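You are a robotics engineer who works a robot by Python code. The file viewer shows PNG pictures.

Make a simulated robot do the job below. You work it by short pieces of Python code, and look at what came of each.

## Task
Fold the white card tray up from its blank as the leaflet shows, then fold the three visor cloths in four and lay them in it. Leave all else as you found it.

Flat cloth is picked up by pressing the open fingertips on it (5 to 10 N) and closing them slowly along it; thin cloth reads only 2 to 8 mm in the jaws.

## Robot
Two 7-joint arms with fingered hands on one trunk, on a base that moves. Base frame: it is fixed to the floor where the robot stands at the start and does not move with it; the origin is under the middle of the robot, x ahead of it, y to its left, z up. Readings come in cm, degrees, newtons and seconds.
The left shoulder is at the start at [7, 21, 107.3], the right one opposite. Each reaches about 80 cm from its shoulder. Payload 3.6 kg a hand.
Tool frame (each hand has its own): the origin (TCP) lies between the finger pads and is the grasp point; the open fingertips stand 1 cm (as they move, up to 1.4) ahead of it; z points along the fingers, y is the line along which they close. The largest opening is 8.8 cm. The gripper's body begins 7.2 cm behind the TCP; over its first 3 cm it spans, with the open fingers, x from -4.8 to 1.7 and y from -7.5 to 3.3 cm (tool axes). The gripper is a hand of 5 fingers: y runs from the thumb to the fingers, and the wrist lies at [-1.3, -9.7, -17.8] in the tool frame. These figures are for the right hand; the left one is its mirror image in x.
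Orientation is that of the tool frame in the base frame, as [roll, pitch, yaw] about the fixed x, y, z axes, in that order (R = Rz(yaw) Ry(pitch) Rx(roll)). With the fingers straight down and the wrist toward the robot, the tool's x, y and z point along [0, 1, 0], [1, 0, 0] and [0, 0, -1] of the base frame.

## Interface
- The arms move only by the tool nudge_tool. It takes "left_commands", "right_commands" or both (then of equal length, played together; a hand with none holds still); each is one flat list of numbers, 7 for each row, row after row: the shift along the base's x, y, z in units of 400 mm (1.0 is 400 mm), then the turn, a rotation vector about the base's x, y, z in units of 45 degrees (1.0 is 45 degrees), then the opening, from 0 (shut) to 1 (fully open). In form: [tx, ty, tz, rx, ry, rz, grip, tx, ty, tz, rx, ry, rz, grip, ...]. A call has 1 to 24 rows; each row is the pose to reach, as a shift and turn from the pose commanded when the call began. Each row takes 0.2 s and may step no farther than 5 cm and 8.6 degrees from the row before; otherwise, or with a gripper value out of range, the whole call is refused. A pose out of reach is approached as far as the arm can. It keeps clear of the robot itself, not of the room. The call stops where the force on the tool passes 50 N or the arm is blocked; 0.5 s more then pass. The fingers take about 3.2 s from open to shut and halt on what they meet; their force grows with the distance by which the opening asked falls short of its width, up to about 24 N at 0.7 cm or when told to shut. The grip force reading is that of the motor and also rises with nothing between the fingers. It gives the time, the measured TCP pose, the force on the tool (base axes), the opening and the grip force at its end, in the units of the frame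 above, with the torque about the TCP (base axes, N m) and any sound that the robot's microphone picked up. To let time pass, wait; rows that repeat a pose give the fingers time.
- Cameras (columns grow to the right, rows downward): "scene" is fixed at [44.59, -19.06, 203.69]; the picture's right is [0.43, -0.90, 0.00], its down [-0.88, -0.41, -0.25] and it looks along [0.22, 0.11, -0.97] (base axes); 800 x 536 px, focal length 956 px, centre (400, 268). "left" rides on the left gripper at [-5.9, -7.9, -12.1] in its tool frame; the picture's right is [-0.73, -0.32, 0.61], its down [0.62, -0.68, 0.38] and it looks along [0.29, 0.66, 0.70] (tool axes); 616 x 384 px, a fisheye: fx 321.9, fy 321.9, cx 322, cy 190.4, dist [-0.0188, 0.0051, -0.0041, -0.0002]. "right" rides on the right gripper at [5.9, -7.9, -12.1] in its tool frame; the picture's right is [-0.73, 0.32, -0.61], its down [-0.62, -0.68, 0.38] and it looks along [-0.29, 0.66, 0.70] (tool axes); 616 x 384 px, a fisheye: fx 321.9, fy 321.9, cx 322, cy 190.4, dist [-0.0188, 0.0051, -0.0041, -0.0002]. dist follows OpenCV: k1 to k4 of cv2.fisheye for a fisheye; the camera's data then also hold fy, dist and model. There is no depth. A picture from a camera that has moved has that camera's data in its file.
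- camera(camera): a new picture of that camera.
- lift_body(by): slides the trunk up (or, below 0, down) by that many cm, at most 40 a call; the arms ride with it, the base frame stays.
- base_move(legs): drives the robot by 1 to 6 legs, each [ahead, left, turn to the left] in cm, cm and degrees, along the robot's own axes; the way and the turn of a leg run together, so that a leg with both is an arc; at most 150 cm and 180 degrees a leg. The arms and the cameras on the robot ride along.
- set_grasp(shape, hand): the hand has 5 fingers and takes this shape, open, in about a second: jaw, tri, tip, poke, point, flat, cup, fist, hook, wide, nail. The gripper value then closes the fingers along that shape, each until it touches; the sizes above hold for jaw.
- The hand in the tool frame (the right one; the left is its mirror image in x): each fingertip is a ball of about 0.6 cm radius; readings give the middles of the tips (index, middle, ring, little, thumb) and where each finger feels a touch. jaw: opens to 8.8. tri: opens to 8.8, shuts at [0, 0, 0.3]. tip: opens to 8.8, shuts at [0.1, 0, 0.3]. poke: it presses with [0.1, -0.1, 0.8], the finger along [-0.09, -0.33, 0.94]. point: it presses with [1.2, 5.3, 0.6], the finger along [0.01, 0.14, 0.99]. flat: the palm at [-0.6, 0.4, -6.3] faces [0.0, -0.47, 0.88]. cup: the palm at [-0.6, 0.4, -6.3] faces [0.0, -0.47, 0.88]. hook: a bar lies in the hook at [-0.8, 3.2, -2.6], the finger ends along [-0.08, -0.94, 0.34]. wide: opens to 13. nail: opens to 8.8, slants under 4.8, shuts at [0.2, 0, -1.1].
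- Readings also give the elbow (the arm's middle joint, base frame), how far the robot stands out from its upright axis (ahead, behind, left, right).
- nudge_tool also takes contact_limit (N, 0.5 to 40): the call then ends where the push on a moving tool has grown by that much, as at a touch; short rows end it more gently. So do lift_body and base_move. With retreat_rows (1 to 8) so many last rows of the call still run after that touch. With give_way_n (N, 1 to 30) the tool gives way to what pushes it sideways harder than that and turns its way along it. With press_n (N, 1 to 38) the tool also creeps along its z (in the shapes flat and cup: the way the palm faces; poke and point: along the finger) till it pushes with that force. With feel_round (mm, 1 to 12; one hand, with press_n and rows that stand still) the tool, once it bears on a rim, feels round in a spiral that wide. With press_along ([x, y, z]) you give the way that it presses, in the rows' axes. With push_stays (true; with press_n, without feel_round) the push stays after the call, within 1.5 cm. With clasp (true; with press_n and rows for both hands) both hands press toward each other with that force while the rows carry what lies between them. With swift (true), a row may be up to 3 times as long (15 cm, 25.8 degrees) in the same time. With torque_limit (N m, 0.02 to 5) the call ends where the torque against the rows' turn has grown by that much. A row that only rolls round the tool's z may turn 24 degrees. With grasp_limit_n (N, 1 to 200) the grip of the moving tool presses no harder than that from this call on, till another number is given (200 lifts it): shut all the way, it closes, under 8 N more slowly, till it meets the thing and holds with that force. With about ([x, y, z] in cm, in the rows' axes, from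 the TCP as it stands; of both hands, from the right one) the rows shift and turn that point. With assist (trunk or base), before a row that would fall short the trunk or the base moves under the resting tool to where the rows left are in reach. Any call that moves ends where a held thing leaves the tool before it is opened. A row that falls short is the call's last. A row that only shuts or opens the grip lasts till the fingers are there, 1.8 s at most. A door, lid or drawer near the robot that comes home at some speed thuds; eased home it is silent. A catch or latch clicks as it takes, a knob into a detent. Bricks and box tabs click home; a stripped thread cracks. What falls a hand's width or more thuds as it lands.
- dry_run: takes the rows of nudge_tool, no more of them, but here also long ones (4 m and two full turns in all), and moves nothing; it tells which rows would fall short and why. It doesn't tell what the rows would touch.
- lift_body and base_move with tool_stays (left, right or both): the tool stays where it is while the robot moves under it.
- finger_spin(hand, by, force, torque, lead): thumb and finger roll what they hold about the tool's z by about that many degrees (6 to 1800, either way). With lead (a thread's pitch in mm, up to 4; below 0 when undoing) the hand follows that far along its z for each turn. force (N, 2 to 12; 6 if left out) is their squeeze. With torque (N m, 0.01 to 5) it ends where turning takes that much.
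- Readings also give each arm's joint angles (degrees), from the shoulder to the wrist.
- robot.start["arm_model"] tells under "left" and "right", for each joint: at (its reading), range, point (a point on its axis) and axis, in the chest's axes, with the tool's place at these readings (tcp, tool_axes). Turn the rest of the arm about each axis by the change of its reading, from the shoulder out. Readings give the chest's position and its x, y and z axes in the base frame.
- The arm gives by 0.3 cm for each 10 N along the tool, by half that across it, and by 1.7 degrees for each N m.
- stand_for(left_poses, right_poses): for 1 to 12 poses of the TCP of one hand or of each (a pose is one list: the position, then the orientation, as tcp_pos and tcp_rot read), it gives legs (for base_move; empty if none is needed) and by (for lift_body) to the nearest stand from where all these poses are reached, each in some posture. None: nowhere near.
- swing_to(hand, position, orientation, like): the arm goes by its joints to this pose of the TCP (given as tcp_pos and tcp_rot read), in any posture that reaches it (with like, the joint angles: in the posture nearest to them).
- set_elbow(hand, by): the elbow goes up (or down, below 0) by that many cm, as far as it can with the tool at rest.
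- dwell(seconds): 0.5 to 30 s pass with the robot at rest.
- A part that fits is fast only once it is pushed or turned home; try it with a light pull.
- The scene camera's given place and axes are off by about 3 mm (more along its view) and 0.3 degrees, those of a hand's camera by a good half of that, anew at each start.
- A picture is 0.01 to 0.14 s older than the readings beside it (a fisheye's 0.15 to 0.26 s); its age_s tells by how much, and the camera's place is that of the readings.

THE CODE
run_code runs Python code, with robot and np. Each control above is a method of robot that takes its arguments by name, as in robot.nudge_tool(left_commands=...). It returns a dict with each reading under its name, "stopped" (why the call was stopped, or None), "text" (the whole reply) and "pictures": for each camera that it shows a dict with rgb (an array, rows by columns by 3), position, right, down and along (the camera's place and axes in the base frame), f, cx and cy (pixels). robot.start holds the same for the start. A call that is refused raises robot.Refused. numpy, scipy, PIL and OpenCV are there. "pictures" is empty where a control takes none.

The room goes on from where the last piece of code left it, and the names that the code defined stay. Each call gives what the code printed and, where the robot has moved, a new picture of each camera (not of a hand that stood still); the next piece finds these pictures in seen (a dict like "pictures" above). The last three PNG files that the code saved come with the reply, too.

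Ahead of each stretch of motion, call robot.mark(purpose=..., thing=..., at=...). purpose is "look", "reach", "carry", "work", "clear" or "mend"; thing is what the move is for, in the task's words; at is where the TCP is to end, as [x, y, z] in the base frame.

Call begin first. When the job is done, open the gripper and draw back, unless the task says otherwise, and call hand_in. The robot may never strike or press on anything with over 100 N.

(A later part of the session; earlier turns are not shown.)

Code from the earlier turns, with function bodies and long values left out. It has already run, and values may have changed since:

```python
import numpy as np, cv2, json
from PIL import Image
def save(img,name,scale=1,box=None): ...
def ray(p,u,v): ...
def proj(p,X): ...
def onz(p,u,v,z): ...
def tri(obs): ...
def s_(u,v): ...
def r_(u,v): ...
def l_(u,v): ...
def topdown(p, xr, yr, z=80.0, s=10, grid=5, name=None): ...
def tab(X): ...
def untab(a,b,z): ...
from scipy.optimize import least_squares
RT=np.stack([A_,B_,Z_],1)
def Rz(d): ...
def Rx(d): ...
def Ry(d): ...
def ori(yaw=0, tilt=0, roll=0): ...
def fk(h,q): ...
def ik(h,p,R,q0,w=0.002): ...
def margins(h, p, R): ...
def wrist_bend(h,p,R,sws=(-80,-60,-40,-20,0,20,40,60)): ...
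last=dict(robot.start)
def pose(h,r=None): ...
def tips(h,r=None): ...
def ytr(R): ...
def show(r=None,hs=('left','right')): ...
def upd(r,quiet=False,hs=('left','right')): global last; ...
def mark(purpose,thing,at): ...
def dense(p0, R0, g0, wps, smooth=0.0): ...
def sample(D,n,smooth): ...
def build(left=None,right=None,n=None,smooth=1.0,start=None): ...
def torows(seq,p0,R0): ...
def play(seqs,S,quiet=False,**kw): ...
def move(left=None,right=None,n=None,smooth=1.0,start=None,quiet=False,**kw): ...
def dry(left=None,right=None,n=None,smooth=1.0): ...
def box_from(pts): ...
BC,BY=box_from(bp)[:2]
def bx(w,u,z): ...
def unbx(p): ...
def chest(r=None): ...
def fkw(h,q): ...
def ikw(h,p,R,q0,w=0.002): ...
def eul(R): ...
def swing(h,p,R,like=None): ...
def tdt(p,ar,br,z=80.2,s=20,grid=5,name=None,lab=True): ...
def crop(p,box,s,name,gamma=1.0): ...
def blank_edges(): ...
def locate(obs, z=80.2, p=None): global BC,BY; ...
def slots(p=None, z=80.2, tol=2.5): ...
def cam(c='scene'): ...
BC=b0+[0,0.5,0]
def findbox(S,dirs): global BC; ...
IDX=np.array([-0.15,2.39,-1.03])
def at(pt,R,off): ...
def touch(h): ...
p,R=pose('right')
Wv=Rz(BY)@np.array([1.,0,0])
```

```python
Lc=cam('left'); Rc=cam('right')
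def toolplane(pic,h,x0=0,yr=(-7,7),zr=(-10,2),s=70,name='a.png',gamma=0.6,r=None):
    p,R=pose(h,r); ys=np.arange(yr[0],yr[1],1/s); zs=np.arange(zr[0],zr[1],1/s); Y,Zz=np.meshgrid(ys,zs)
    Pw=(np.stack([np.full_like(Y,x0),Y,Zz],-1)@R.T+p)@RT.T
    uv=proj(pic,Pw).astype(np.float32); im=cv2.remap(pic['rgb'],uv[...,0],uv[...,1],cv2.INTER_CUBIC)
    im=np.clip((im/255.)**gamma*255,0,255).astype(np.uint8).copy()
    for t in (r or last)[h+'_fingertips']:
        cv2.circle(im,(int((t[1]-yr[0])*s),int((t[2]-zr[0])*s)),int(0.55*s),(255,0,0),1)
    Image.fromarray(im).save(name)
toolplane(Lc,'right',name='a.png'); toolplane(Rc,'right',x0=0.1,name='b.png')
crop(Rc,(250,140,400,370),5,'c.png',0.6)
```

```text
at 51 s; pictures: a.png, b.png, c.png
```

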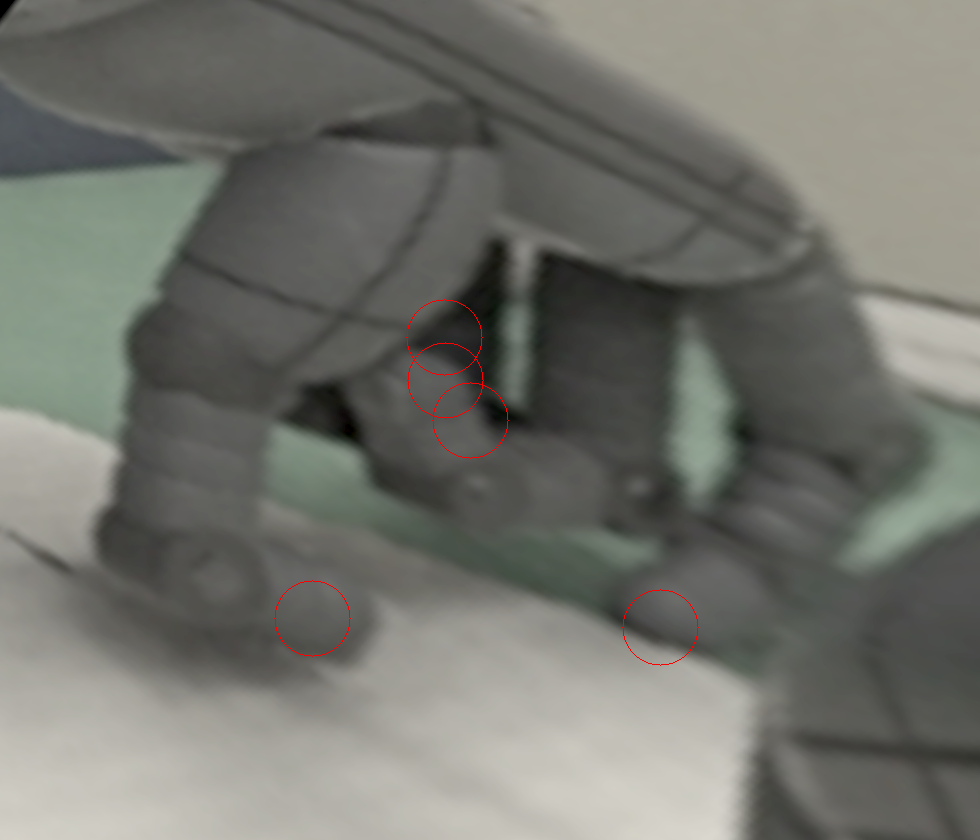

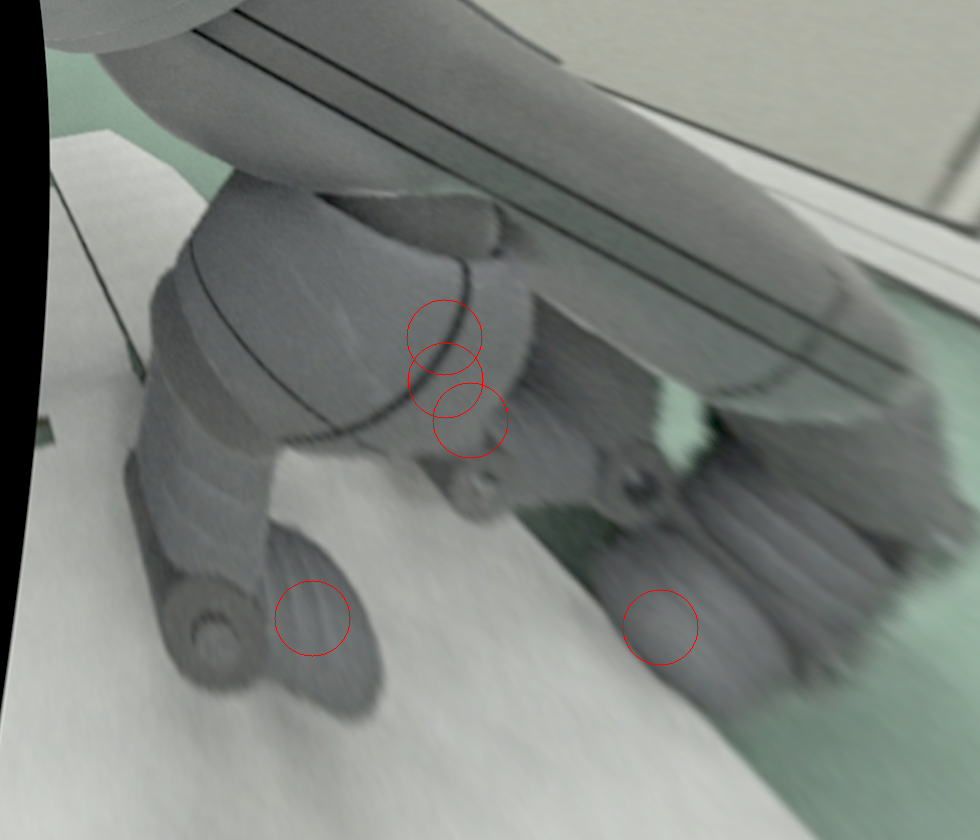

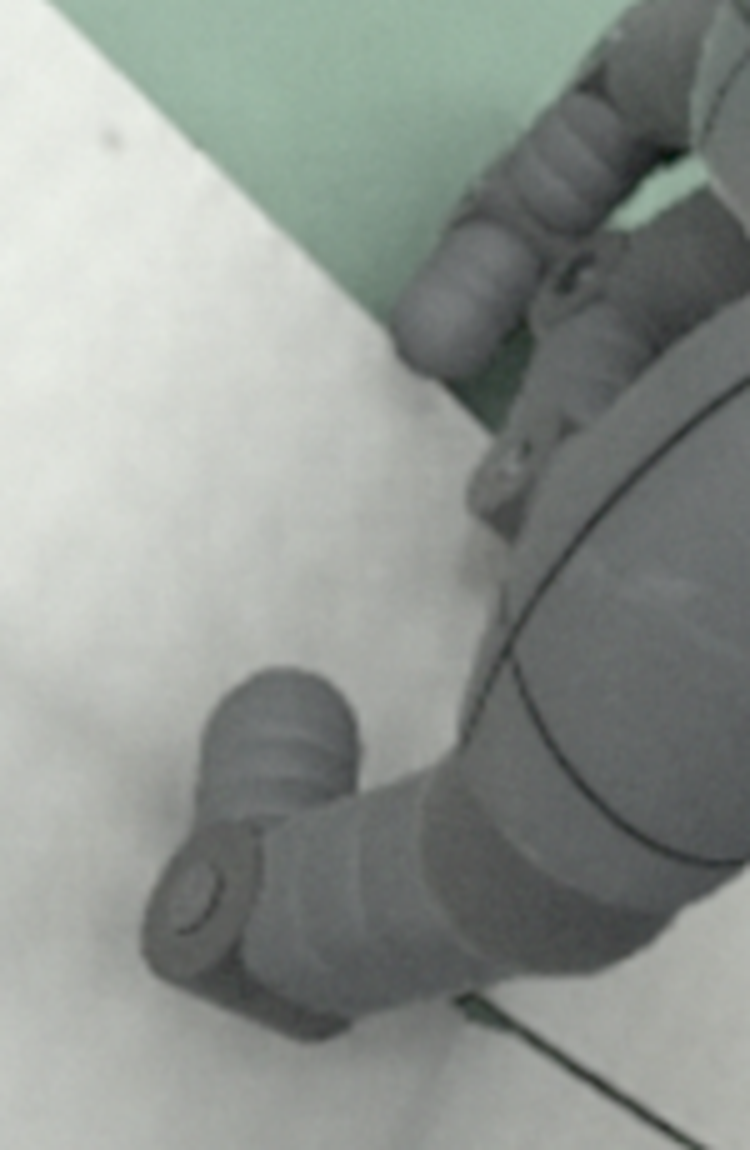

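```python
p,R=pose('right'); c=tips('right')[0]; R2=ori(BY+3,-3.5); off=np.array(last['right_fingertips'][0])
p1=at(c+Wv*0.9-[0,0,0.1],R2,off)
mark('mend','far long wall of the tray blank',p1-Wv*1.5)
move(right=[(p1,R2,None,-2),(None,None,None,-3)],press_n=4,press_along=[0,0,-1],push_stays=True); touch('right'); print(unbx(tips('right')).round(2)[[0,4]])
p,R=pose('right')
move(right=[(p-Wv*1.6,R,None,0.16)],press_n=4,press_along=[0,0,-1],contact_limit=6); touch('right'); print(unbx(tips('right')).round(2)[[0,4]])
```

```text
t 52.7 stopped None | robot [10.53, 2.71, 20.2] chest z 122.11
  * left_mean force [-0.31, -1.77, 11.43]
  * left_still pressing with 12
  * left_touch [[-0.32, 3.86, 0.48], None, None, None, [0.52, -3.85, 0.42]]
  * right_mean force [-1.33, -1.14, 3.62]
  * right_still pressing with 4
  * right_touch [[0.45, 2.24, -0.56], None, None, None, [-0.26, -2.1, -0.43]]
  * right joints allow a turn about the tool's z of [80.0, -60.0]
  right [ 72.52 -30.83  79.7 ] [-9.3 -4.   0. ] F [-2.  -0.1  4.9] w 3.78 gf 0.0 elb [ 39. -41. 108.] q [55, 42, -76, 70, 42, -47, 51]
  touch idx off [ 0.28 -0.17  0.62] box [14.39 -7.19  0.1 ] centre [14.62 -7.45  0.71]
  touch thb off [-0.38  0.35  0.8 ] box [10.1  -8.14  0.28] centre [ 9.79 -7.78  1.1 ]
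[[14.62 -7.45  0.71]
 [ 9.79 -7.78  1.1 ]]
t 55.3 stopped stopped in row 10 (right hand): the force on the tool changed by as much as was asked; the commanded pose now lies on the row's line, as far along as the tool got | robot [10.54, 2.71, 20.2] chest z 122.09
  * left_still pressing with 12
  * left_touch [[-0.3, 3.88, 0.53], None, None, None, [0.3, -3.91, 0.5]]
  * right_touch [[-0.23, 2.24, -0.48], None, None, None, None]
  * right joints allow a turn about the tool's z of [90.0, -30.0]
  * stopped in row 10 (right hand) the force on the tool changed by as much as was asked; the commanded pose now lies on the row's line, as far along as the tool got
  right [ 71.38 -30.62  79.93] [-9.5 -3.8  0.1] F [ 3.7 -2.7 -0.6] w 3.94 gf 0.1 elb [ 38. -42. 108.] q [54, 44, -76, 75, 40, -49, 54]
  touch idx off [-0.33 -0.39  0.53] box [13.27 -7.92  0.26] centre [13.67 -7.57  0.76]
[[13.67 -7.57  0.76]
 [ 8.63 -7.83  1.32]]
at 55 s; pictures: scene, right
```

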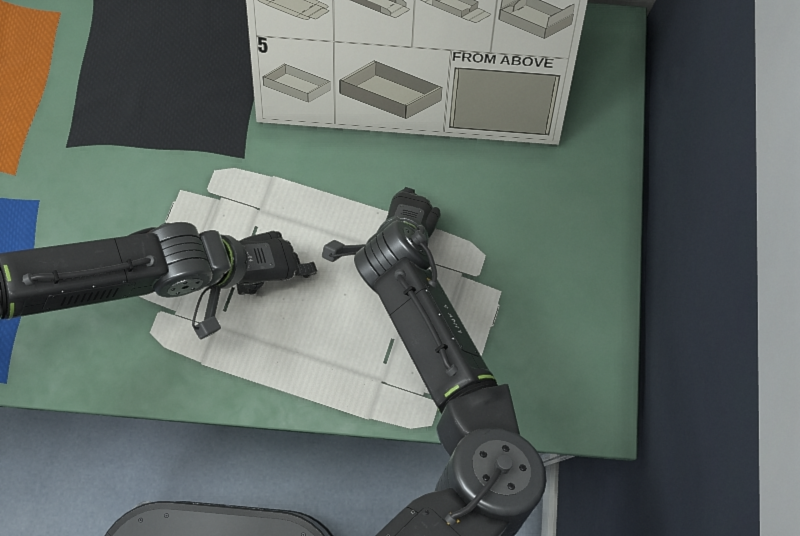

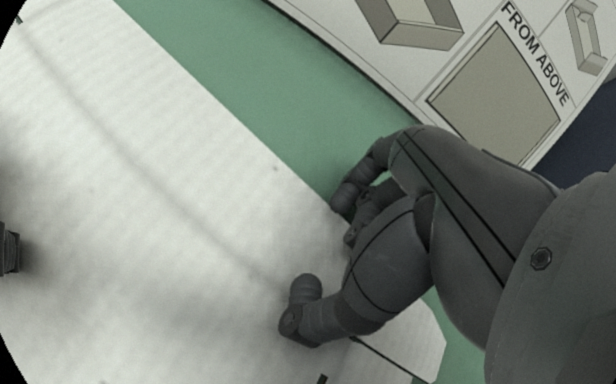

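```python
p,R=pose('left'); move(left=[(p,R,None,-4)],press_n=22,push_stays=True,quiet=True); touch('left')
p,R=pose('right'); mark('work','far long wall of the tray blank',p+[0,0,0.8])
move(right=[(p,R,None,-2),(p+[0,0,0.7],R,None,-5)],press_n=5,press_along=[float(x) for x in RT@(-Wv)]); touch('right'); print(unbx(tips('right')).round(2)[[0,4]])
```

```text
touch idx off [-0.34  0.14  0.68] box [1.5  2.04 0.34] centre [1.7  2.35 1.02]
  touch thb off [ 0.36 -0.11  0.76] box [-2.29  8.73  0.37] centre [-2.53  8.43  1.13]
t 58.5 stopped None | robot [10.53, 2.71, 20.2] chest z 122.11
  * left_still pressing with 22
  * left_touch [[-0.34, 3.91, 0.41], None, None, None, [0.35, -3.75, 0.42]]
  * right joints allow a turn about the tool's z of [90.0, -70.0]
  right [ 71.3  -30.59  80.66] [-9.4 -3.8  0. ] F [ 0.5 -0.2 -0.6] w 3.63 gf 0.0 elb [ 38. -42. 109.] q [54, 45, -76, 75, 41, -50, 54]
  no touch
[[13.25 -7.59  1.67]
 [ 8.49 -7.92  2.01]]
at 58 s; pictures: scene, right
```

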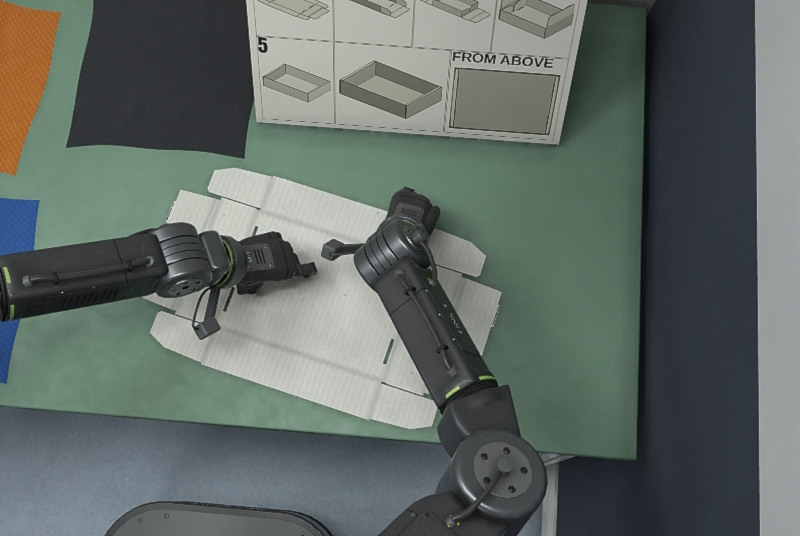

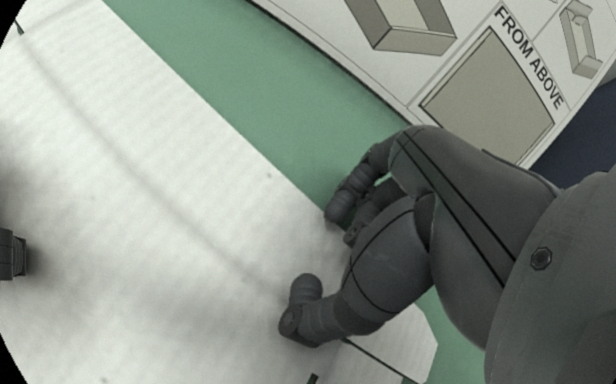

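```python
def wire(aF=0,aN=0,eFL=0,eFR=0,eNL=0,eNR=0,oL=0,iL=0,oR=0,iR=0,z0=0.3):
    W={}; W['base']=[(8.55,11.54,z0),(-8.55,11.54,z0),(-8.55,-11.54,z0),(8.55,-11.54,z0)]
    for sw,a,es in((1,aF,(eFL,eFR)),(-1,aN,(eNL,eNR))):
        a=np.radians(a); d=np.array([sw*np.cos(a),0,np.sin(a)]); n=np.array([-sw*np.sin(a),0,np.cos(a)]); o=np.array([8.55*sw,0,z0]); U=np.array([0,1.,0])
        W['wall%d'%sw]=[o+U*11.54,o+U*11.54+d*5.1,o-U*11.54+d*5.1,o-U*11.54]
        for su,e in zip((1,-1),es):
            e=np.radians(e); t=su*U*np.cos(e)+n*np.sin(e); b=o+su*U*11.54
            W['ear%d%d'%(sw,su)]=[b+d*y+t*x for x,y in[(0,0.2),(7.4,0.3),(7.92,0.7),(7.92,3.3),(5.5,4.5),(0,4.95)]]
    for su,a,i in((1,oL,iL),(-1,oR,iR)):
        dv=lambda g:np.array([0,su*np.cos(np.radians(g)),np.sin(np.radians(g))]); o=np.array([0,11.54*su,z0]); X=np.array([1.,0,0])
        t=o+dv(a)*5.45; s=t+dv(a+i/2)*0.62; e=s+dv(a+i)*5.25
        W['out%d'%su]=[o+X*8.5,t+X*8.5,t-X*8.5,o-X*8.5]; W['in%d'%su]=[s+X*8.15,e+X*7.8,e-X*7.8,s-X*8.15]
    for w in(4.44,-4.44):
        for u in(11.14,-11.14): W['slot%g%g'%(w,u)]=[(w-1.75,u,z0),(w+1.75,u,z0)]
    return {k:np.array(v,float) for k,v in W.items()}
def overlay(pic,W,name,s=3,box=None,gamma=1.0,col=(255,0,0)):
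    im=np.clip((pic['rgb']/255.)**gamma*255,0,255).astype(np.uint8); im=cv2.resize(im,None,fx=s,fy=s,interpolation=cv2.INTER_CUBIC)
    for k,v in W.items():
        vv=np.vstack([v,v[:1]]); q=np.vstack([np.linspace(vv[i],vv[i+1],12) for i in range(len(vv)-1)])
        uv=(proj(pic,(BC+q@Rz(BY).T)@RT.T)+0.5)*s-0.5
        cv2.polylines(im,[np.round(uv*16).astype(np.int32)],False,col,1,cv2.LINE_AA,4)
    if box: im=im[box[1]*s:box[3]*s,box[0]*s:box[2]*s]
    Image.fromarray(im).save(name)
def fitflat(S,edges=None,rng=(1.5,0.8,0.5),z=0.25):
    global BC,BY
    g=S['rgb'].astype(np.float32)
    for rg in rng:
        M=[];N=[];X=[]
        for a,b in (edges or blank_edges()):
            a=np.array(a);b=np.array(b);L=np.linalg.norm(b-a); t=(b-a)/L; n=np.array([t[1],-t[0]]); mid=(a+b)/2
            if n@mid<0: n=-n
            for s in np.arange(0.4,L-0.3,0.7):
                m=a+t*s; ds=np.arange(-rg,rg,0.03); q=np.c_[m+ds[:,None]*n,np.full(len(ds),z)]
                uv=proj(S,(BC+q@Rz(BY).T)@RT.T).astype(np.float32); c=cv2.remap(g,uv[None,:,0],uv[None,:,1],cv2.INTER_LINEAR)[0]
                r=c[:,0]
                if r[:4].min()<140 or r[-4:].max()>r[:4].mean()-35 or r[-4:].min()<45: continue
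                k=np.argmax(r<(r[:4].mean()+r[-4:].mean())/2); M.append(m);N.append(n);X.append(ds[k])
        M,N,X=map(np.array,(M,N,X)); J=np.c_[N,N[:,1]*M[:,0]-N[:,0]*M[:,1]]
        x=least_squares(lambda x:J@x-X,np.zeros(3),loss='soft_l1',f_scale=0.05).x
        BC=BC+Rz(BY)@np.array([x[0],x[1],0]); BY+=np.degrees(x[2])
    print('box',BC.round(2),round(BY,2),len(X),'pts, res',np.median(abs(J@x-X)).round(3))
S=seen['scene']; fitflat(S); overlay(S,wire(),'a.png',3,(120,140,530,450))
Wv=Rz(BY)@np.array([1.,0,0]); Uv=Rz(BY)@np.array([0,1.,0])
RL=ori(-25,-7); pL=at(bx(9.3,21.2,0.75),RL,IDX); print(pL)
p,R=pose('left'); dry(left=[(p+[0,1,2.5],None,None),(pL+[0,0,2.5],RL,0.42),(pL,None,None)])
```

```text
box [ 62.17 -20.53  80.  ] -13.53 124 pts, res 0.024
[73.9685113  -0.90657813 80.01894519]
8 rows: every row is in reach
left fingertips at the last pose, as now bent (base frame): [[73.3, 24.9, 79.1], [69.8, 25.9, 83.2], [69.6, 27.3, 83.8], [69.7, 28.3, 84.4], [65.9, 25.5, 80.0]]
at 58 s; pictures: scene, a.png
```

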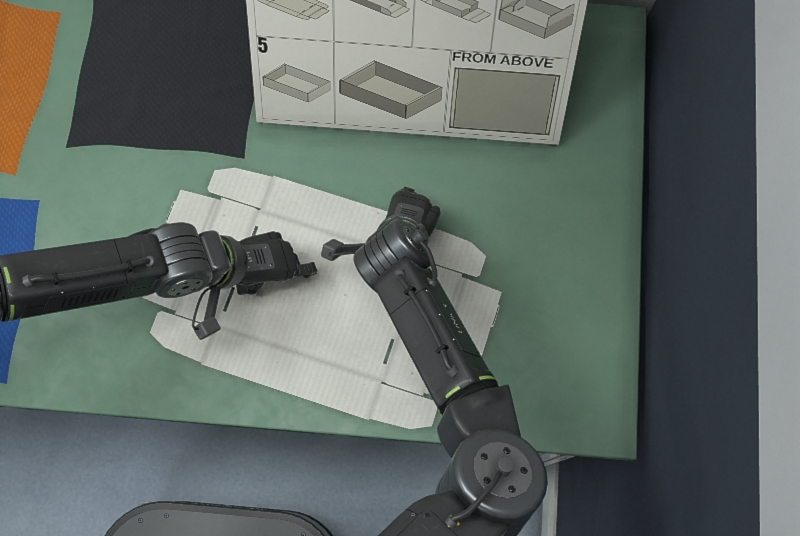

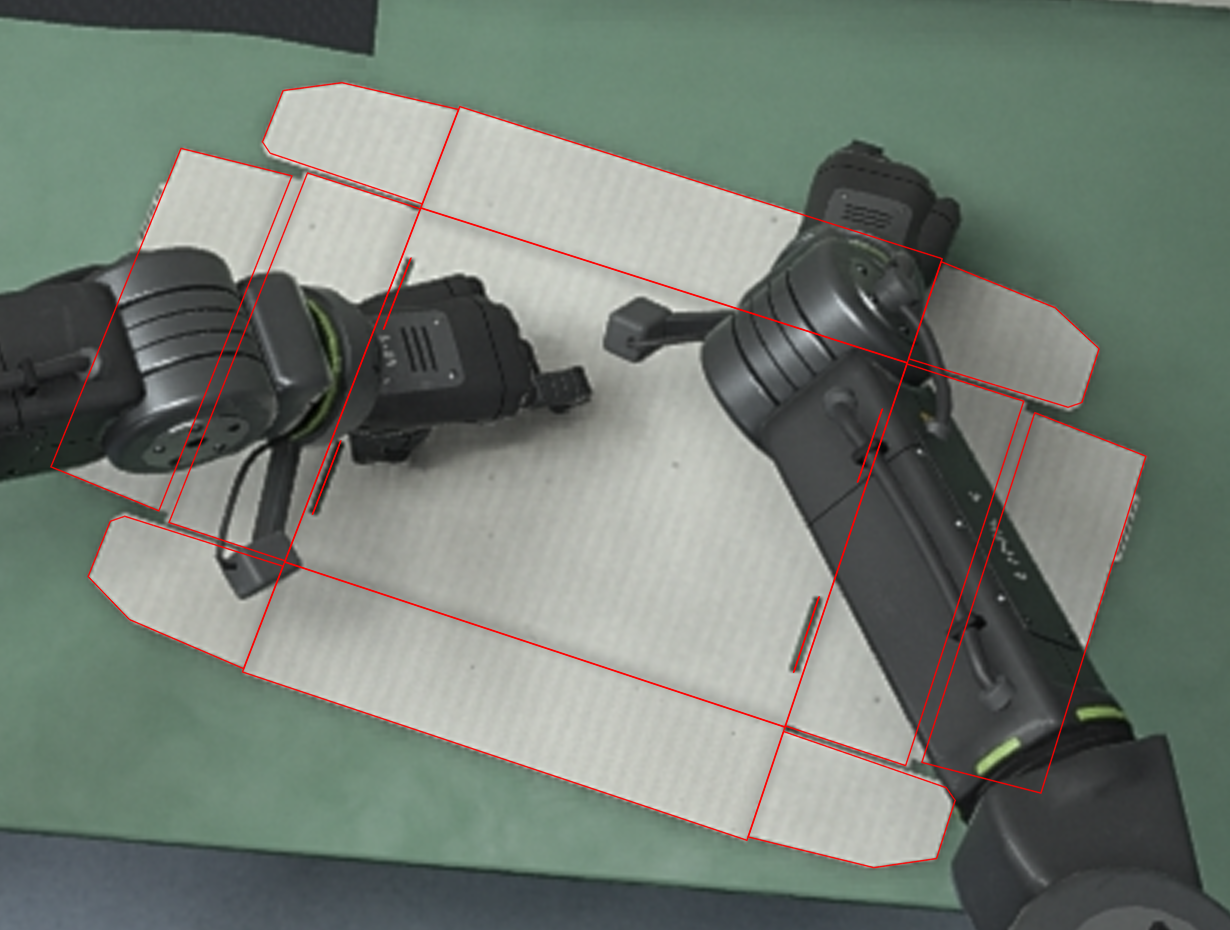

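```python
offR=np.array([0.1,2.39,-1.13]); offL=np.array([-0.15,2.39,-1.05])
RL=ori(-22,-8); RR=ori(BY+4,-8)
pL=at(bx(9.3,21.1,1.0),RL,offL); pR=at(bx(15.0,-7.5,1.0),RR,offR)
p,R=pose('left'); pr,Rr=pose('right')
mark('reach','tray blank, far edges',pL)
move(left=[(p+[0.5,1,2.2],None,0.65,1.5),(pL+[-0.5,-0.5,2.2],RL,0.42),(pL,None,None,1.1)],right=[(pR+[0,0,0.9],RR,None,-6),(pR,None,None,-3)],quiet=True)
move(left=[(None,None,None,-4)],right=[(None,None,None,-4)],press_n=3,press_along=[0,0,-1]); touch('left'); touch('right')
print(unbx(tips('left')).round(2)[[0,4]],unbx(tips('right')).round(2)[[0,4]])
```

```text
t 62.8 stopped None | robot [10.53, 2.71, 20.2] chest z 122.17
  * left_mean force [-0.56, -1.83, 6.68]
  * left_touch [[-0.42, 2.24, -0.39], None, None, None, None]
  * right_mean force [0.83, -0.63, 1.79]
  * right_touch [[0.49, 2.1, -0.54], None, None, None, None]
  * left joints allow a turn about the tool's z of [10.0, -50.0]
  * right joints allow a turn about the tool's z of [70.0, -60.0]
  left [73.88 -1.16 79.97] [-22.5  -7.1  -0.2] F [-1.9 -1.2  5. ] w 3.69 gf 0.1 elb [ 48.  19. 113.] q [75, 4, -116, 49, 76, -34, 38]
  right [ 72.68 -31.1   79.84] [-9.4 -7.6  0. ] F [ 0.7 -1.5  4.1] w 3.75 gf 0.1 elb [ 39. -40. 109.] q [56, 41, -75, 66, 48, -50, 46]
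  touch idx off [-0.31 -0.15  0.59] box [ 9.03 20.81  0.08] centre [ 9.3  21.08  0.65]
  touch idx off [ 0.37 -0.21  0.54] box [14.8  -7.17  0.1 ] centre [15.11 -7.52  0.61]
[[ 9.3  21.08  0.65]
 [ 4.58 21.81  1.48]] [[15.11 -7.52  0.61]
 [10.33 -7.88  1.4 ]]
at 63 s; pictures: scene, right, left
```

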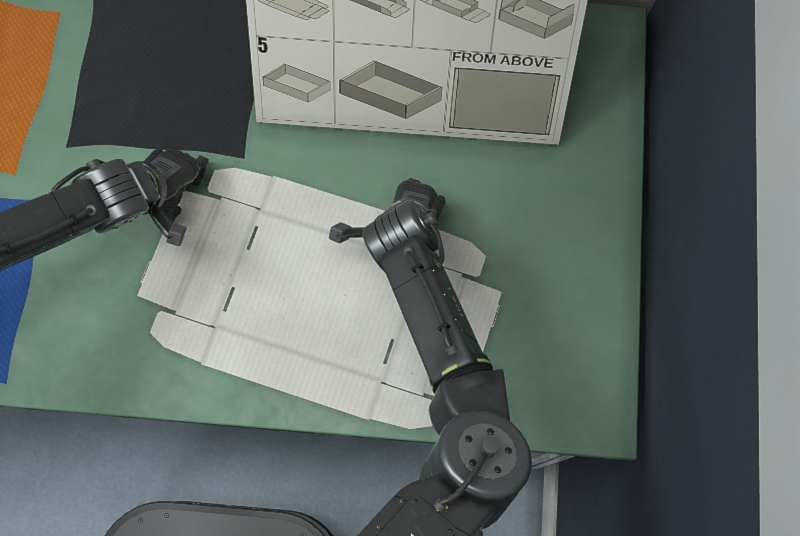

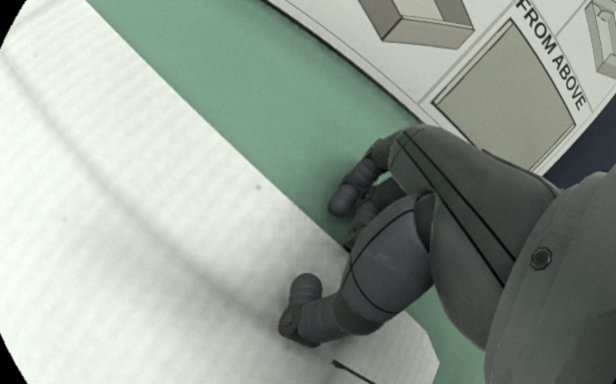

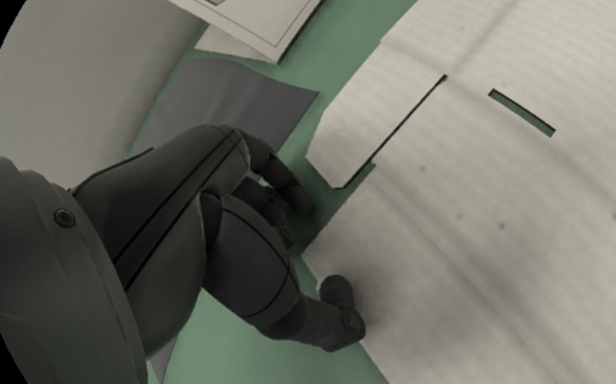

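```python
C0,Y0=BC.copy(),BY; C1,Y1=np.array([49.2,-18.3,80.0]),0.0
pl,Rl=pose('left'); pr,Rr=pose('right'); tl=tips('left')[0]; tr=tips('right')[0]
ol=Rl.T@(tl-pl); orr=Rr.T@(tr-pr); WL=[];WR=[]
for s,nr in [(0,3),(0.08,2),(0.3,3),(0.55,3),(0.8,3),(0.95,3),(1,2)]:
    c=C0+(C1-C0)*s; y=Y0+(Y1-Y0)*s
    R1=Rz((y-Y0)*0.6)@Rl; R2=Rz((y-Y0)*0.6)@Rr
    WL.append((at(c+Rz(y)@np.array([7.9+0.42,21.1,tl[2]-80]),R1,ol),R1,None,-nr)); WR.append((at(c+Rz(y)@np.array([13.65+0.42,-7.5,tr[2]-80]),R2,orr),R2,None,-nr))
dry(left=WL,right=WR)
mark('carry','tray blank, to the table edge',WR[-1][0])
move(left=WL,right=WR,press_n=3,press_along=[0,0,-1])
BC,BY=C1.copy(),Y1; S=cam(); fitflat(S); touch('left'); touch('right')
```

```text
19 rows: every row is in reach
left fingertips at the last pose, as now bent (base frame): [[52.9, 22.9, 80.5], [50.4, 23.5, 83.8], [50.1, 24.8, 84.5], [50.0, 25.7, 85.0], [48.0, 22.4, 81.3]]
right fingertips at the last pose, as now bent (base frame): [[68.4, -1.8, 80.4], [66.5, -3.3, 83.7], [66.8, -4.7, 84.3], [67.1, -5.7, 84.9], [63.8, -3.4, 81.2]]
t 67.2 stopped None | robot [10.54, 2.71, 20.2] chest z 122.17
  * left_touch [[-0.43, 2.19, -0.37], None, None, None, None]
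  * right_touch [[0.34, 2.17, -0.4], None, None, None, None]
  * left joints allow a turn about the tool's z of [50.0, -110.0]
  * right joints allow a turn about the tool's z of [30.0, -110.0]
  left [55.16  3.6  79.9 ] [-14.3  -7.1  -0.1] F [ 1.1 -0.5  4. ] w 3.72 gf 0.1 elb [ 45.  32. 113.] q [74, 29, -117, 108, 30, -59, 91]
  right [ 60.85 -25.83  79.92] [-1.5 -8.1 -0.2] F [ 1.6 -1.2  2.9] w 3.75 gf 0.0 elb [ 33. -46. 108.] q [46, 54, -76, 101, 34, -57, 61]
box [ 49.39 -18.41  80.  ] -0.01 123 pts, res 0.024
  touch idx off [-0.33 -0.23  0.67] box [ 7.81 21.05 -0.  ] centre [ 8.2  21.29  0.63]
  touch idx off [ 0.22 -0.14  0.68] box [ 1.368e+01 -7.140e+00  1.000e-02] centre [13.9  -7.36  0.66]
at 67 s; pictures: scene, right, left
```

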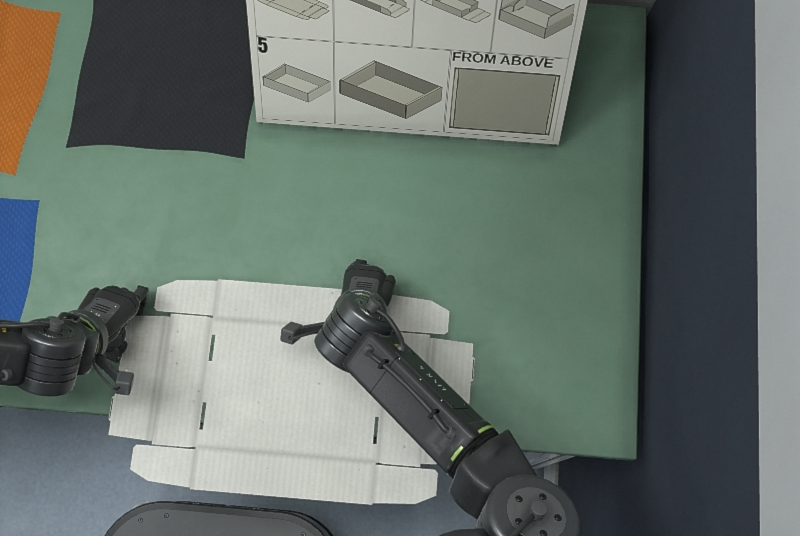

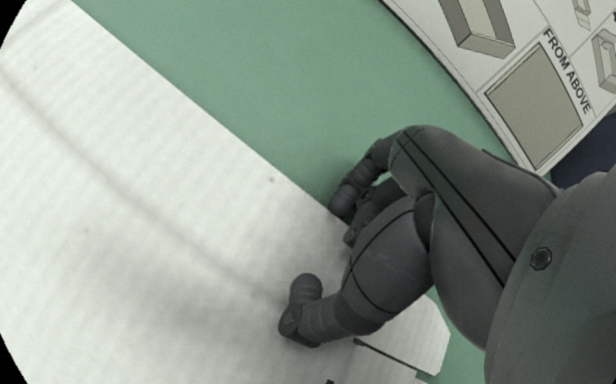

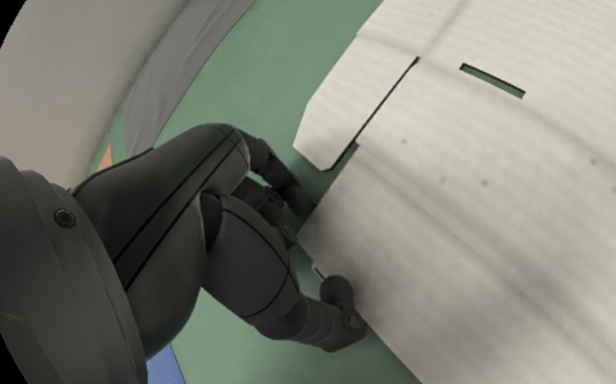

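```python
Wv=Rz(BY)@np.array([1.,0,0]); Uv=Rz(BY)@np.array([0,1.,0])
IDXH=np.array([-0.3,3.85,0.42])   # left index contact point, opening 0.7
Rh=ori(-66,0); q0=at(bx(-9.5,4.5,0.3),Rh,IDXH)
RF=ori(0,-22); pF=at(bx(15.2,-7.3,0.9),RF,offR)
pl,Rl=pose('left'); pr,Rr=pose('right')
WL=[(pl+[0.6,0.3,1.6],None,None,1.0),(pl+[-3,-3,4.2],ori(-28,-4),0.55),(q0+[1.5,1.5,3.0],Rh,0.7),(q0+[0,0,0.5],None,None,1.3)]
WR=[(pr+[0.8,0,0.4],None,None,-2),(pF,RF,None,-4),(None,None,None,-8)]
dry(left=WL+[(q0-[0,0,0.5],None,None)],right=WR)
mark('work','tray blank, tipped over the table edge',q0-[0,0,0.45])
move(left=WL,right=WR,quiet=True)
move(left=[(q0-[0,0,0.42],Rh,None,-4)]); touch('left'); print(unbx(tips('right')).round(2)[[0,4]])
```

```text
14 rows: every row is in reach
left fingertips at the last pose, as now bent (base frame): [[41.3, 2.2, 81.0], [40.0, 4.6, 84.0], [40.8, 5.8, 84.7], [41.4, 6.5, 85.2], [37.9, 5.6, 81.2]]
right fingertips at the last pose, as now bent (base frame): [[69.5, -1.3, 80.7], [68.4, -2.6, 84.4], [68.9, -3.9, 85.1], [69.3, -4.8, 85.7], [65.3, -2.9, 82.6]]
t 71.8 stopped None | robot [10.53, 2.71, 20.2] chest z 122.02
  * left_touch [[-0.32, 3.76, 0.41], None, None, None, None]
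  * right_touch [None, None, None, None, [-0.35, -2.06, -0.47]]
  * left joints allow a turn about the tool's z of [160.0, -30.0]
  left [ 38.6  -10.3   80.38] [-65.8   0.2   0.1] F [-1.  -0.3  3.1] w 6.14 gf 0.2 elb [ 46.  24. 110.] q [70, 13, -123, 118, 15, -52, 72]
  touch idx off [-0.36  0.06  0.67] box [-9.54  4.54 -0.02] centre [-9.24  4.75  0.65]
[[15.05 -7.29  0.74]
 [10.61 -7.46  2.59]]
at 72 s; pictures: scene, right, left
```

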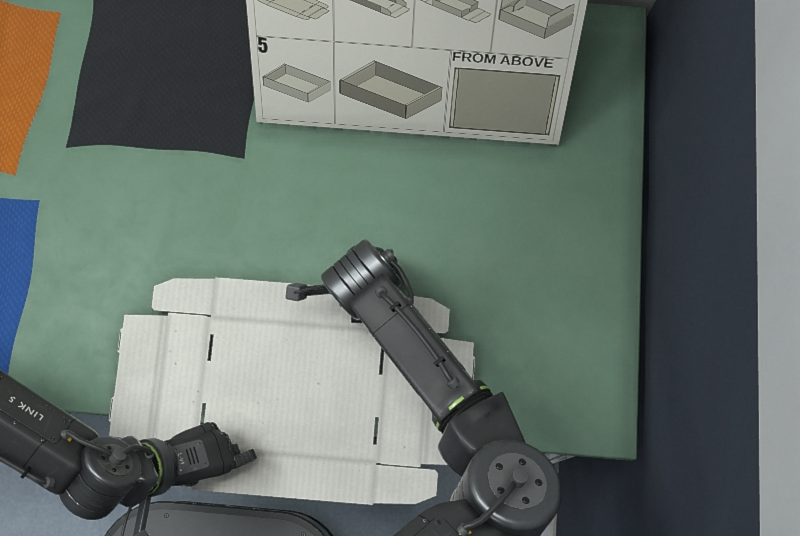

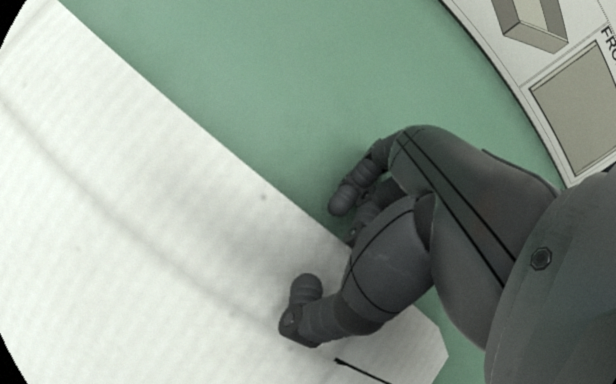

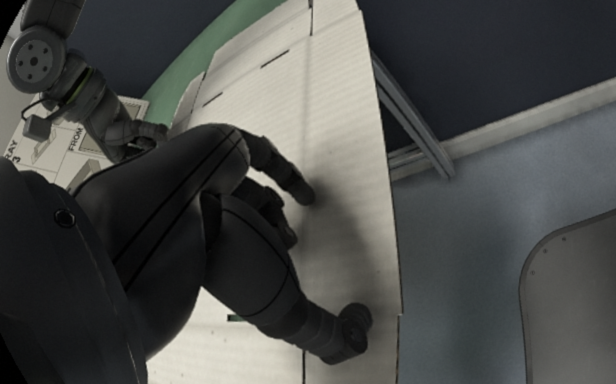

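```python
pr,Rr=pose('right'); mark('reach','far long wall of the tray blank',pr-Wv*2.6)
move(right=[(pr-Wv*2.6+[0,0,0.05],Rr,None,0.7)],contact_limit=5); touch('right'); print(unbx(tips('right')).round(2)[[0,4]])
if not last['stopped']:
    pl,Rl=pose('left'); q=bx(0.3,5,0.72)
    mark('work','tray blank, held down',q)
    move(left=[(pl+[0.5,0,1.8],None,None,1.0),(q+[-0.5,0,2.0],ori(-68,0.3),None,2.6),(q+[0,0,0.9],None,None,-2)],quiet=True)
    move(left=[(q+[0,0,0.1],None,None,-3),(None,None,None,-3)],press_n=18,push_stays=True); touch('left'); touch('right'); show(hs=('right',)); print(unbx(tips('right')).round(2)[[0,4]])
```

```text
t 73.3 stopped None | robot [10.54, 2.71, 20.2] chest z 122.02
  * left_touch [[-0.16, 3.71, 0.39], None, None, None, None]
  * right_touch [[0.07, 2.51, -1.67], [-0.93, 2.5, -1.89], None, None, None]
  * right joints allow a turn about the tool's z of [90.0, -90.0]
  right [ 59.44 -25.84  80.72] [  0.2 -21.9   0.3] F [ 4.  -1.9  0. ] w 3.81 gf 0.0 elb [ 35. -45. 109.] q [51, 51, -76, 96, 53, -65, 48]
  touch idx off [-0.12  0.07 -0.79] box [13.   -7.36  1.33] centre [12.64 -7.24  0.63]
  touch mid off [-0.21  2.75  2.06] box [13.07 -8.36  1.54] centre [11.29 -8.17  4.47]
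[[12.64 -7.24  0.63]
 [ 8.2  -7.41  2.79]]
t 77.0 stopped None | robot [10.54, 2.71, 20.2] chest z 122.1
  * left_mean force [-0.11, 1.36, 19.83]
  * left_still pressing with 18
  * left_touch [[-0.21, 3.82, 0.44], None, None, None, [0.36, -3.76, 0.44]]
  * right_mean force [1.07, -1.41, -2.06]
  * right_touch [[0.12, 2.66, -0.98], None, None, None, None]
  * left joints allow a turn about the tool's z of [20.0, -90.0]
  left [ 49.71 -13.44  80.7 ] [-67.9  -0.1   0. ] F [ 1.2  1.2 19. ] w 6.08 gf 0.1 elb [ 47.  22. 113.] q [75, 9, -118, 97, 38, -34, 51]
  touch idx off [-0.18  0.1   0.71] box [1.56 1.35 0.25] centre [1.69 1.51 0.96]
  touch thb off [ 0.23 -0.04  0.84] box [-0.76  8.59  0.27] centre [-0.96  8.46  1.11]
  touch idx off [ 0.02  0.09 -0.01] box [12.73 -7.23  0.54] centre [12.64 -7.25  0.57]
t 77.0 stopped None | robot [10.54, 2.71, 20.2] chest z 122.1
  * left_mean force [-0.11, 1.36, 19.83]
  * left_still pressing with 18
  * left_touch [[-0.21, 3.82, 0.44], None, None, None, [0.36, -3.76, 0.44]]
  * right_mean force [1.07, -1.41, -2.06]
  * right_touch [[0.12, 2.66, -0.98], None, None, None, None]
  * left joints allow a turn about the tool's z of [20.0, -90.0]
  right [ 59.28 -25.77  80.63] [  0.2 -22.    0.3] F [ 0.3 -1.6 -2.2] w 3.81 gf 0.1 elb [ 35. -45. 109.] q [51, 51, -76, 96, 53, -65, 48]
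[[12.64 -7.25  0.57]
 [ 8.03 -7.37  2.76]]
at 77 s; pictures: scene, right, left
```

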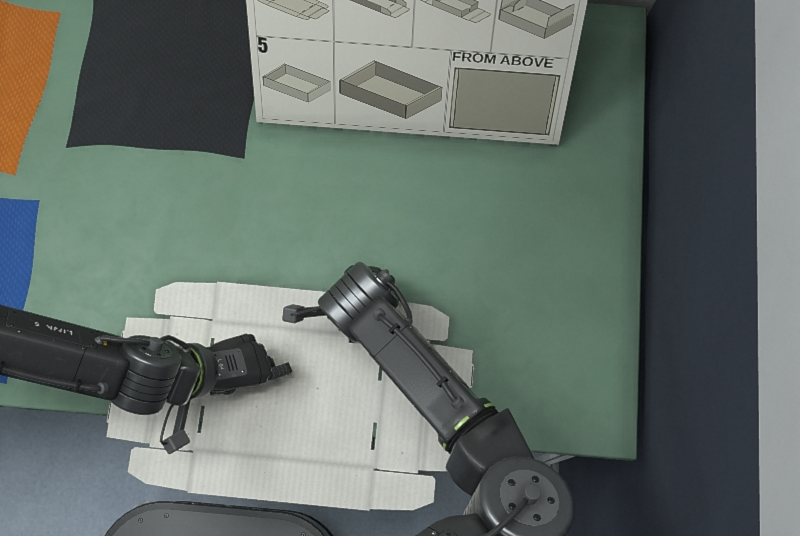

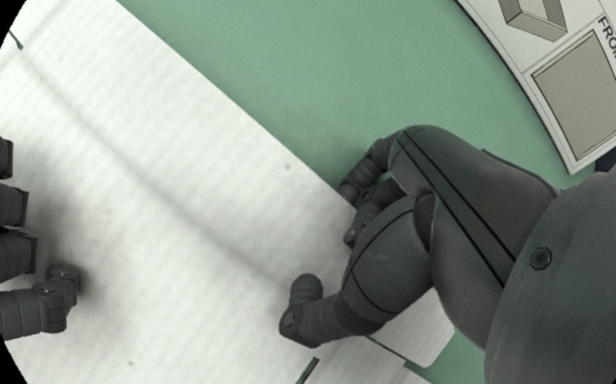

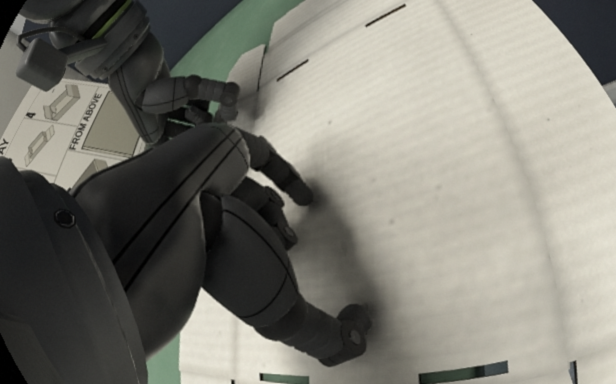

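```python
E_all=blank_edges(); E_near=[e for e in E_all if max(e[0][0],e[1][0])<8.3]
S=seen['scene']; fitflat(S,E_near)
Wv=Rz(BY)@np.array([1.,0,0]); Uv=Rz(BY)@np.array([0,1.,0])
c=unbx(tips('right')[0]); print('index',c.round(2))
overlay(S,wire(aF=12),'a.png',3,(90,250,500,530))
def arcF(phi,r,u,nrm=0.62):
    f=np.radians(phi); return bx(8.55+r*np.cos(f)+nrm*np.sin(f),u,0.22+r*np.sin(f)-nrm*np.cos(f))
offR=np.array(last['right_fingertips'][0]); print(offR)
WR=[]
for phi,r,tl in [(25,4.5,-22),(40,4.55,-21),(55,4.5,-19),(70,4.35,-17),(85,4.2,-14),(100,4.15,-12),(115,4.1,-10)]:
    R=ori(BY+2,tl); WR.append((at(arcF(phi,r,c[1]),R,offR),R,None,-2))
dry(right=WR)
```

```text
box [ 48.78 -18.31  80.  ] -0.79 79 pts, res 0.02
index [13.35 -7.17  0.57]
[ 0.1   2.57 -0.97]
14 rows: every row is in reach
right fingertips at the last pose, as now bent (base frame): [[61.5, -4.2, 84.3], [59.7, -5.8, 87.7], [60.0, -7.2, 88.3], [60.4, -8.1, 89.0], [57.0, -6.2, 85.3]]
at 77 s; pictures: scene, a.png
```

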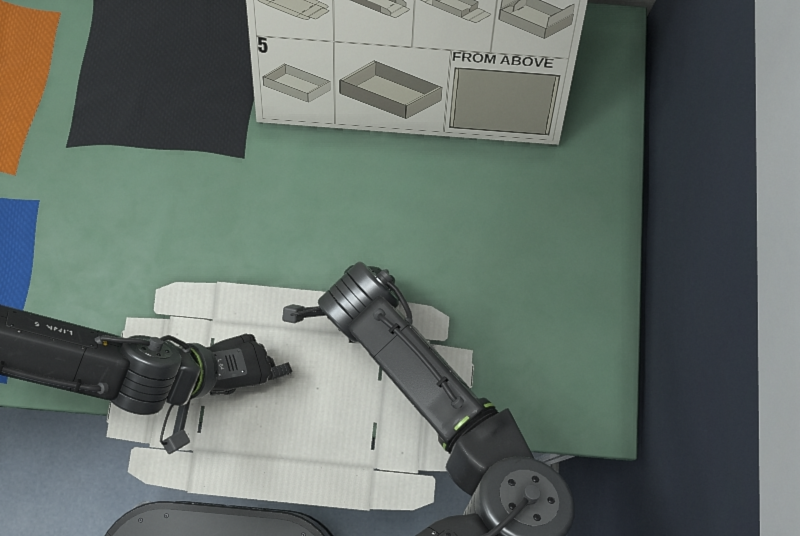

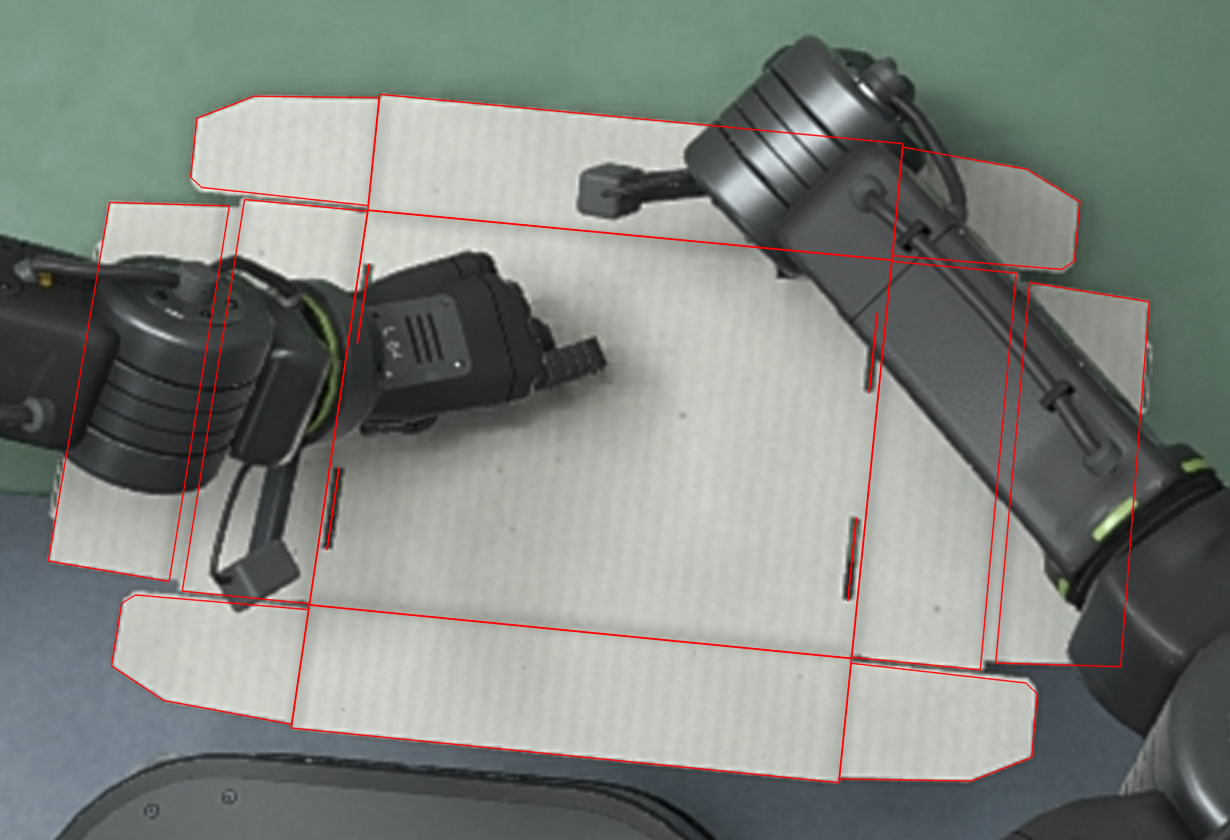

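```python
WR[0]=(at(arcF(22,4.45,c[1]),WR[0][1],offR),WR[0][1],None,-2)
mark('work','far long wall of the tray blank',WR[-1][0])
move(right=WR,contact_limit=10); touch('right'); print(unbx(tips('right')).round(2)[[0,4]]); show(hs=('left',))
```

```text
t 80.8 stopped None | robot [10.54, 2.72, 20.2] chest z 122.13
  * left_still pressing with 18
  * left_touch [[-0.15, 3.88, 0.4], None, None, None, [0.33, -3.82, 0.4]]
  * right_touch [[-0.04, 1.99, -0.7], None, None, None, None]
  * right joints allow a turn about the tool's z of [20.0, -160.0]
  right [ 53.59 -25.76  83.98] [ 0.9 -9.6 -0.2] F [ 5.2 -1.5  2.8] w 3.69 gf 0.0 elb [ 30. -49. 112.] q [46, 65, -77, 120, 34, -63, 65]
  touch idx off [-0.19 -0.27  0.48] box [ 6.99 -7.37  4.34] centre [ 7.33 -7.17  4.77]
[[ 7.33 -7.17  4.77]
 [ 2.63 -7.45  5.66]]
t 80.8 stopped None | robot [10.54, 2.72, 20.2] chest z 122.13
  * left_still pressing with 18
  * left_touch [[-0.15, 3.88, 0.4], None, None, None, [0.33, -3.82, 0.4]]
  * right_touch [[-0.04, 1.99, -0.7], None, None, None, None]
  * right joints allow a turn about the tool's z of [20.0, -160.0]
  left [ 49.61 -13.48  80.77] [-68.2  -0.1  -0.1] F [-1.6  0.6 17.9] w 6.2 gf 0.0 elb [ 47.  22. 113.] q [75, 9, -118, 97, 38, -33, 51]
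at 81 s; pictures: scene, right
```

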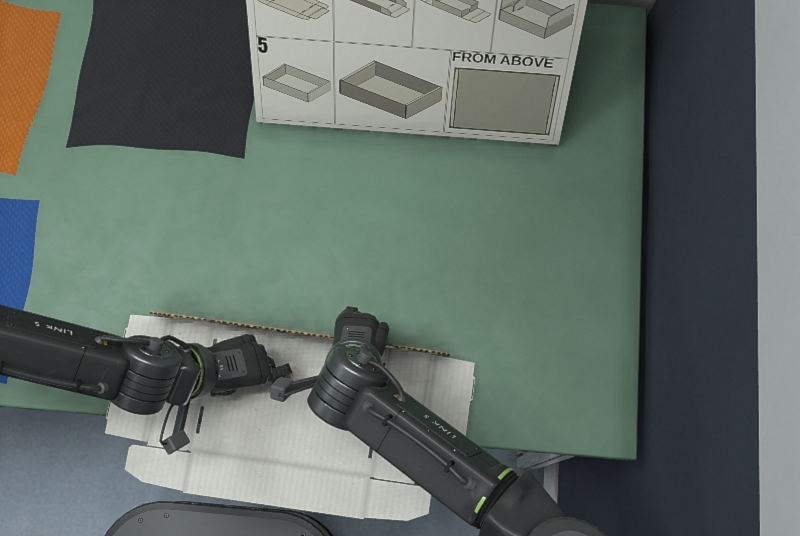

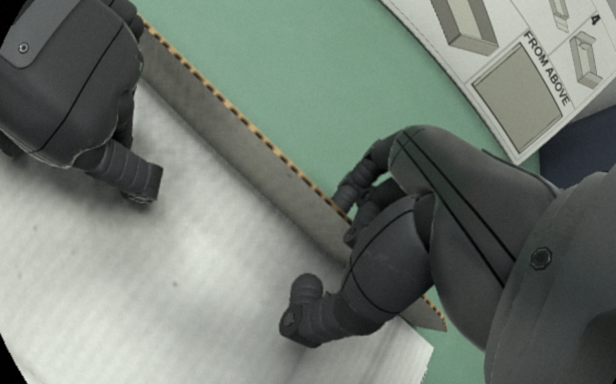

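```python
S=seen['scene']; BC=BC+[-0.4,0,0]; BY-=3; fitflat(S,E_near)
def ang_from(pic,u,v,sw=1,r=5.1):
    # angle of a long wall whose top edge is seen at pixel u,v
    o,d=ray(pic,u,v); o=unbx(tab(o)); d=tab(d)@Rz(BY); c=np.array([8.55*sw,0.2]); o2=o[[0,2]]-c; d2=d[[0,2]]
    a=d2@d2;b=2*o2@d2;cc=o2@o2-r*r; D=b*b-4*a*cc
    if D<0: return None
    t=(-b-np.sqrt(D))/2/a; q=o2+t*d2; return round(float(np.degrees(np.arctan2(q[1],q[0]*sw))),1), round(float((o+t*d)[1]),1)
print([ang_from(S,*x) for x in [(205,320),(300,333),(405,347)]],[ang_from(seen['right'],*x) for x in [(200,79),(300,178)]])
print(unbx(tips('right')).round(2)[[0,4]], unbx(tips('left')).round(2)[[0,4]])
overlay(S,wire(aF=100),'a.png',3,(90,280,500,536))
```

```text
box [ 48.2  -18.35  80.  ] -3.34 70 pts, res 0.018
[(100.9, 11.7), (100.5, -0.4), (99.5, -13.7)] [(101.0, 2.2), (101.5, -4.2)]
[[ 8.22 -6.75  4.77]
 [ 3.54 -7.25  5.66]] [[ 2.8   1.52  1.05]
 [-0.54  8.24  1.15]]
at 81 s; pictures: a.png
```

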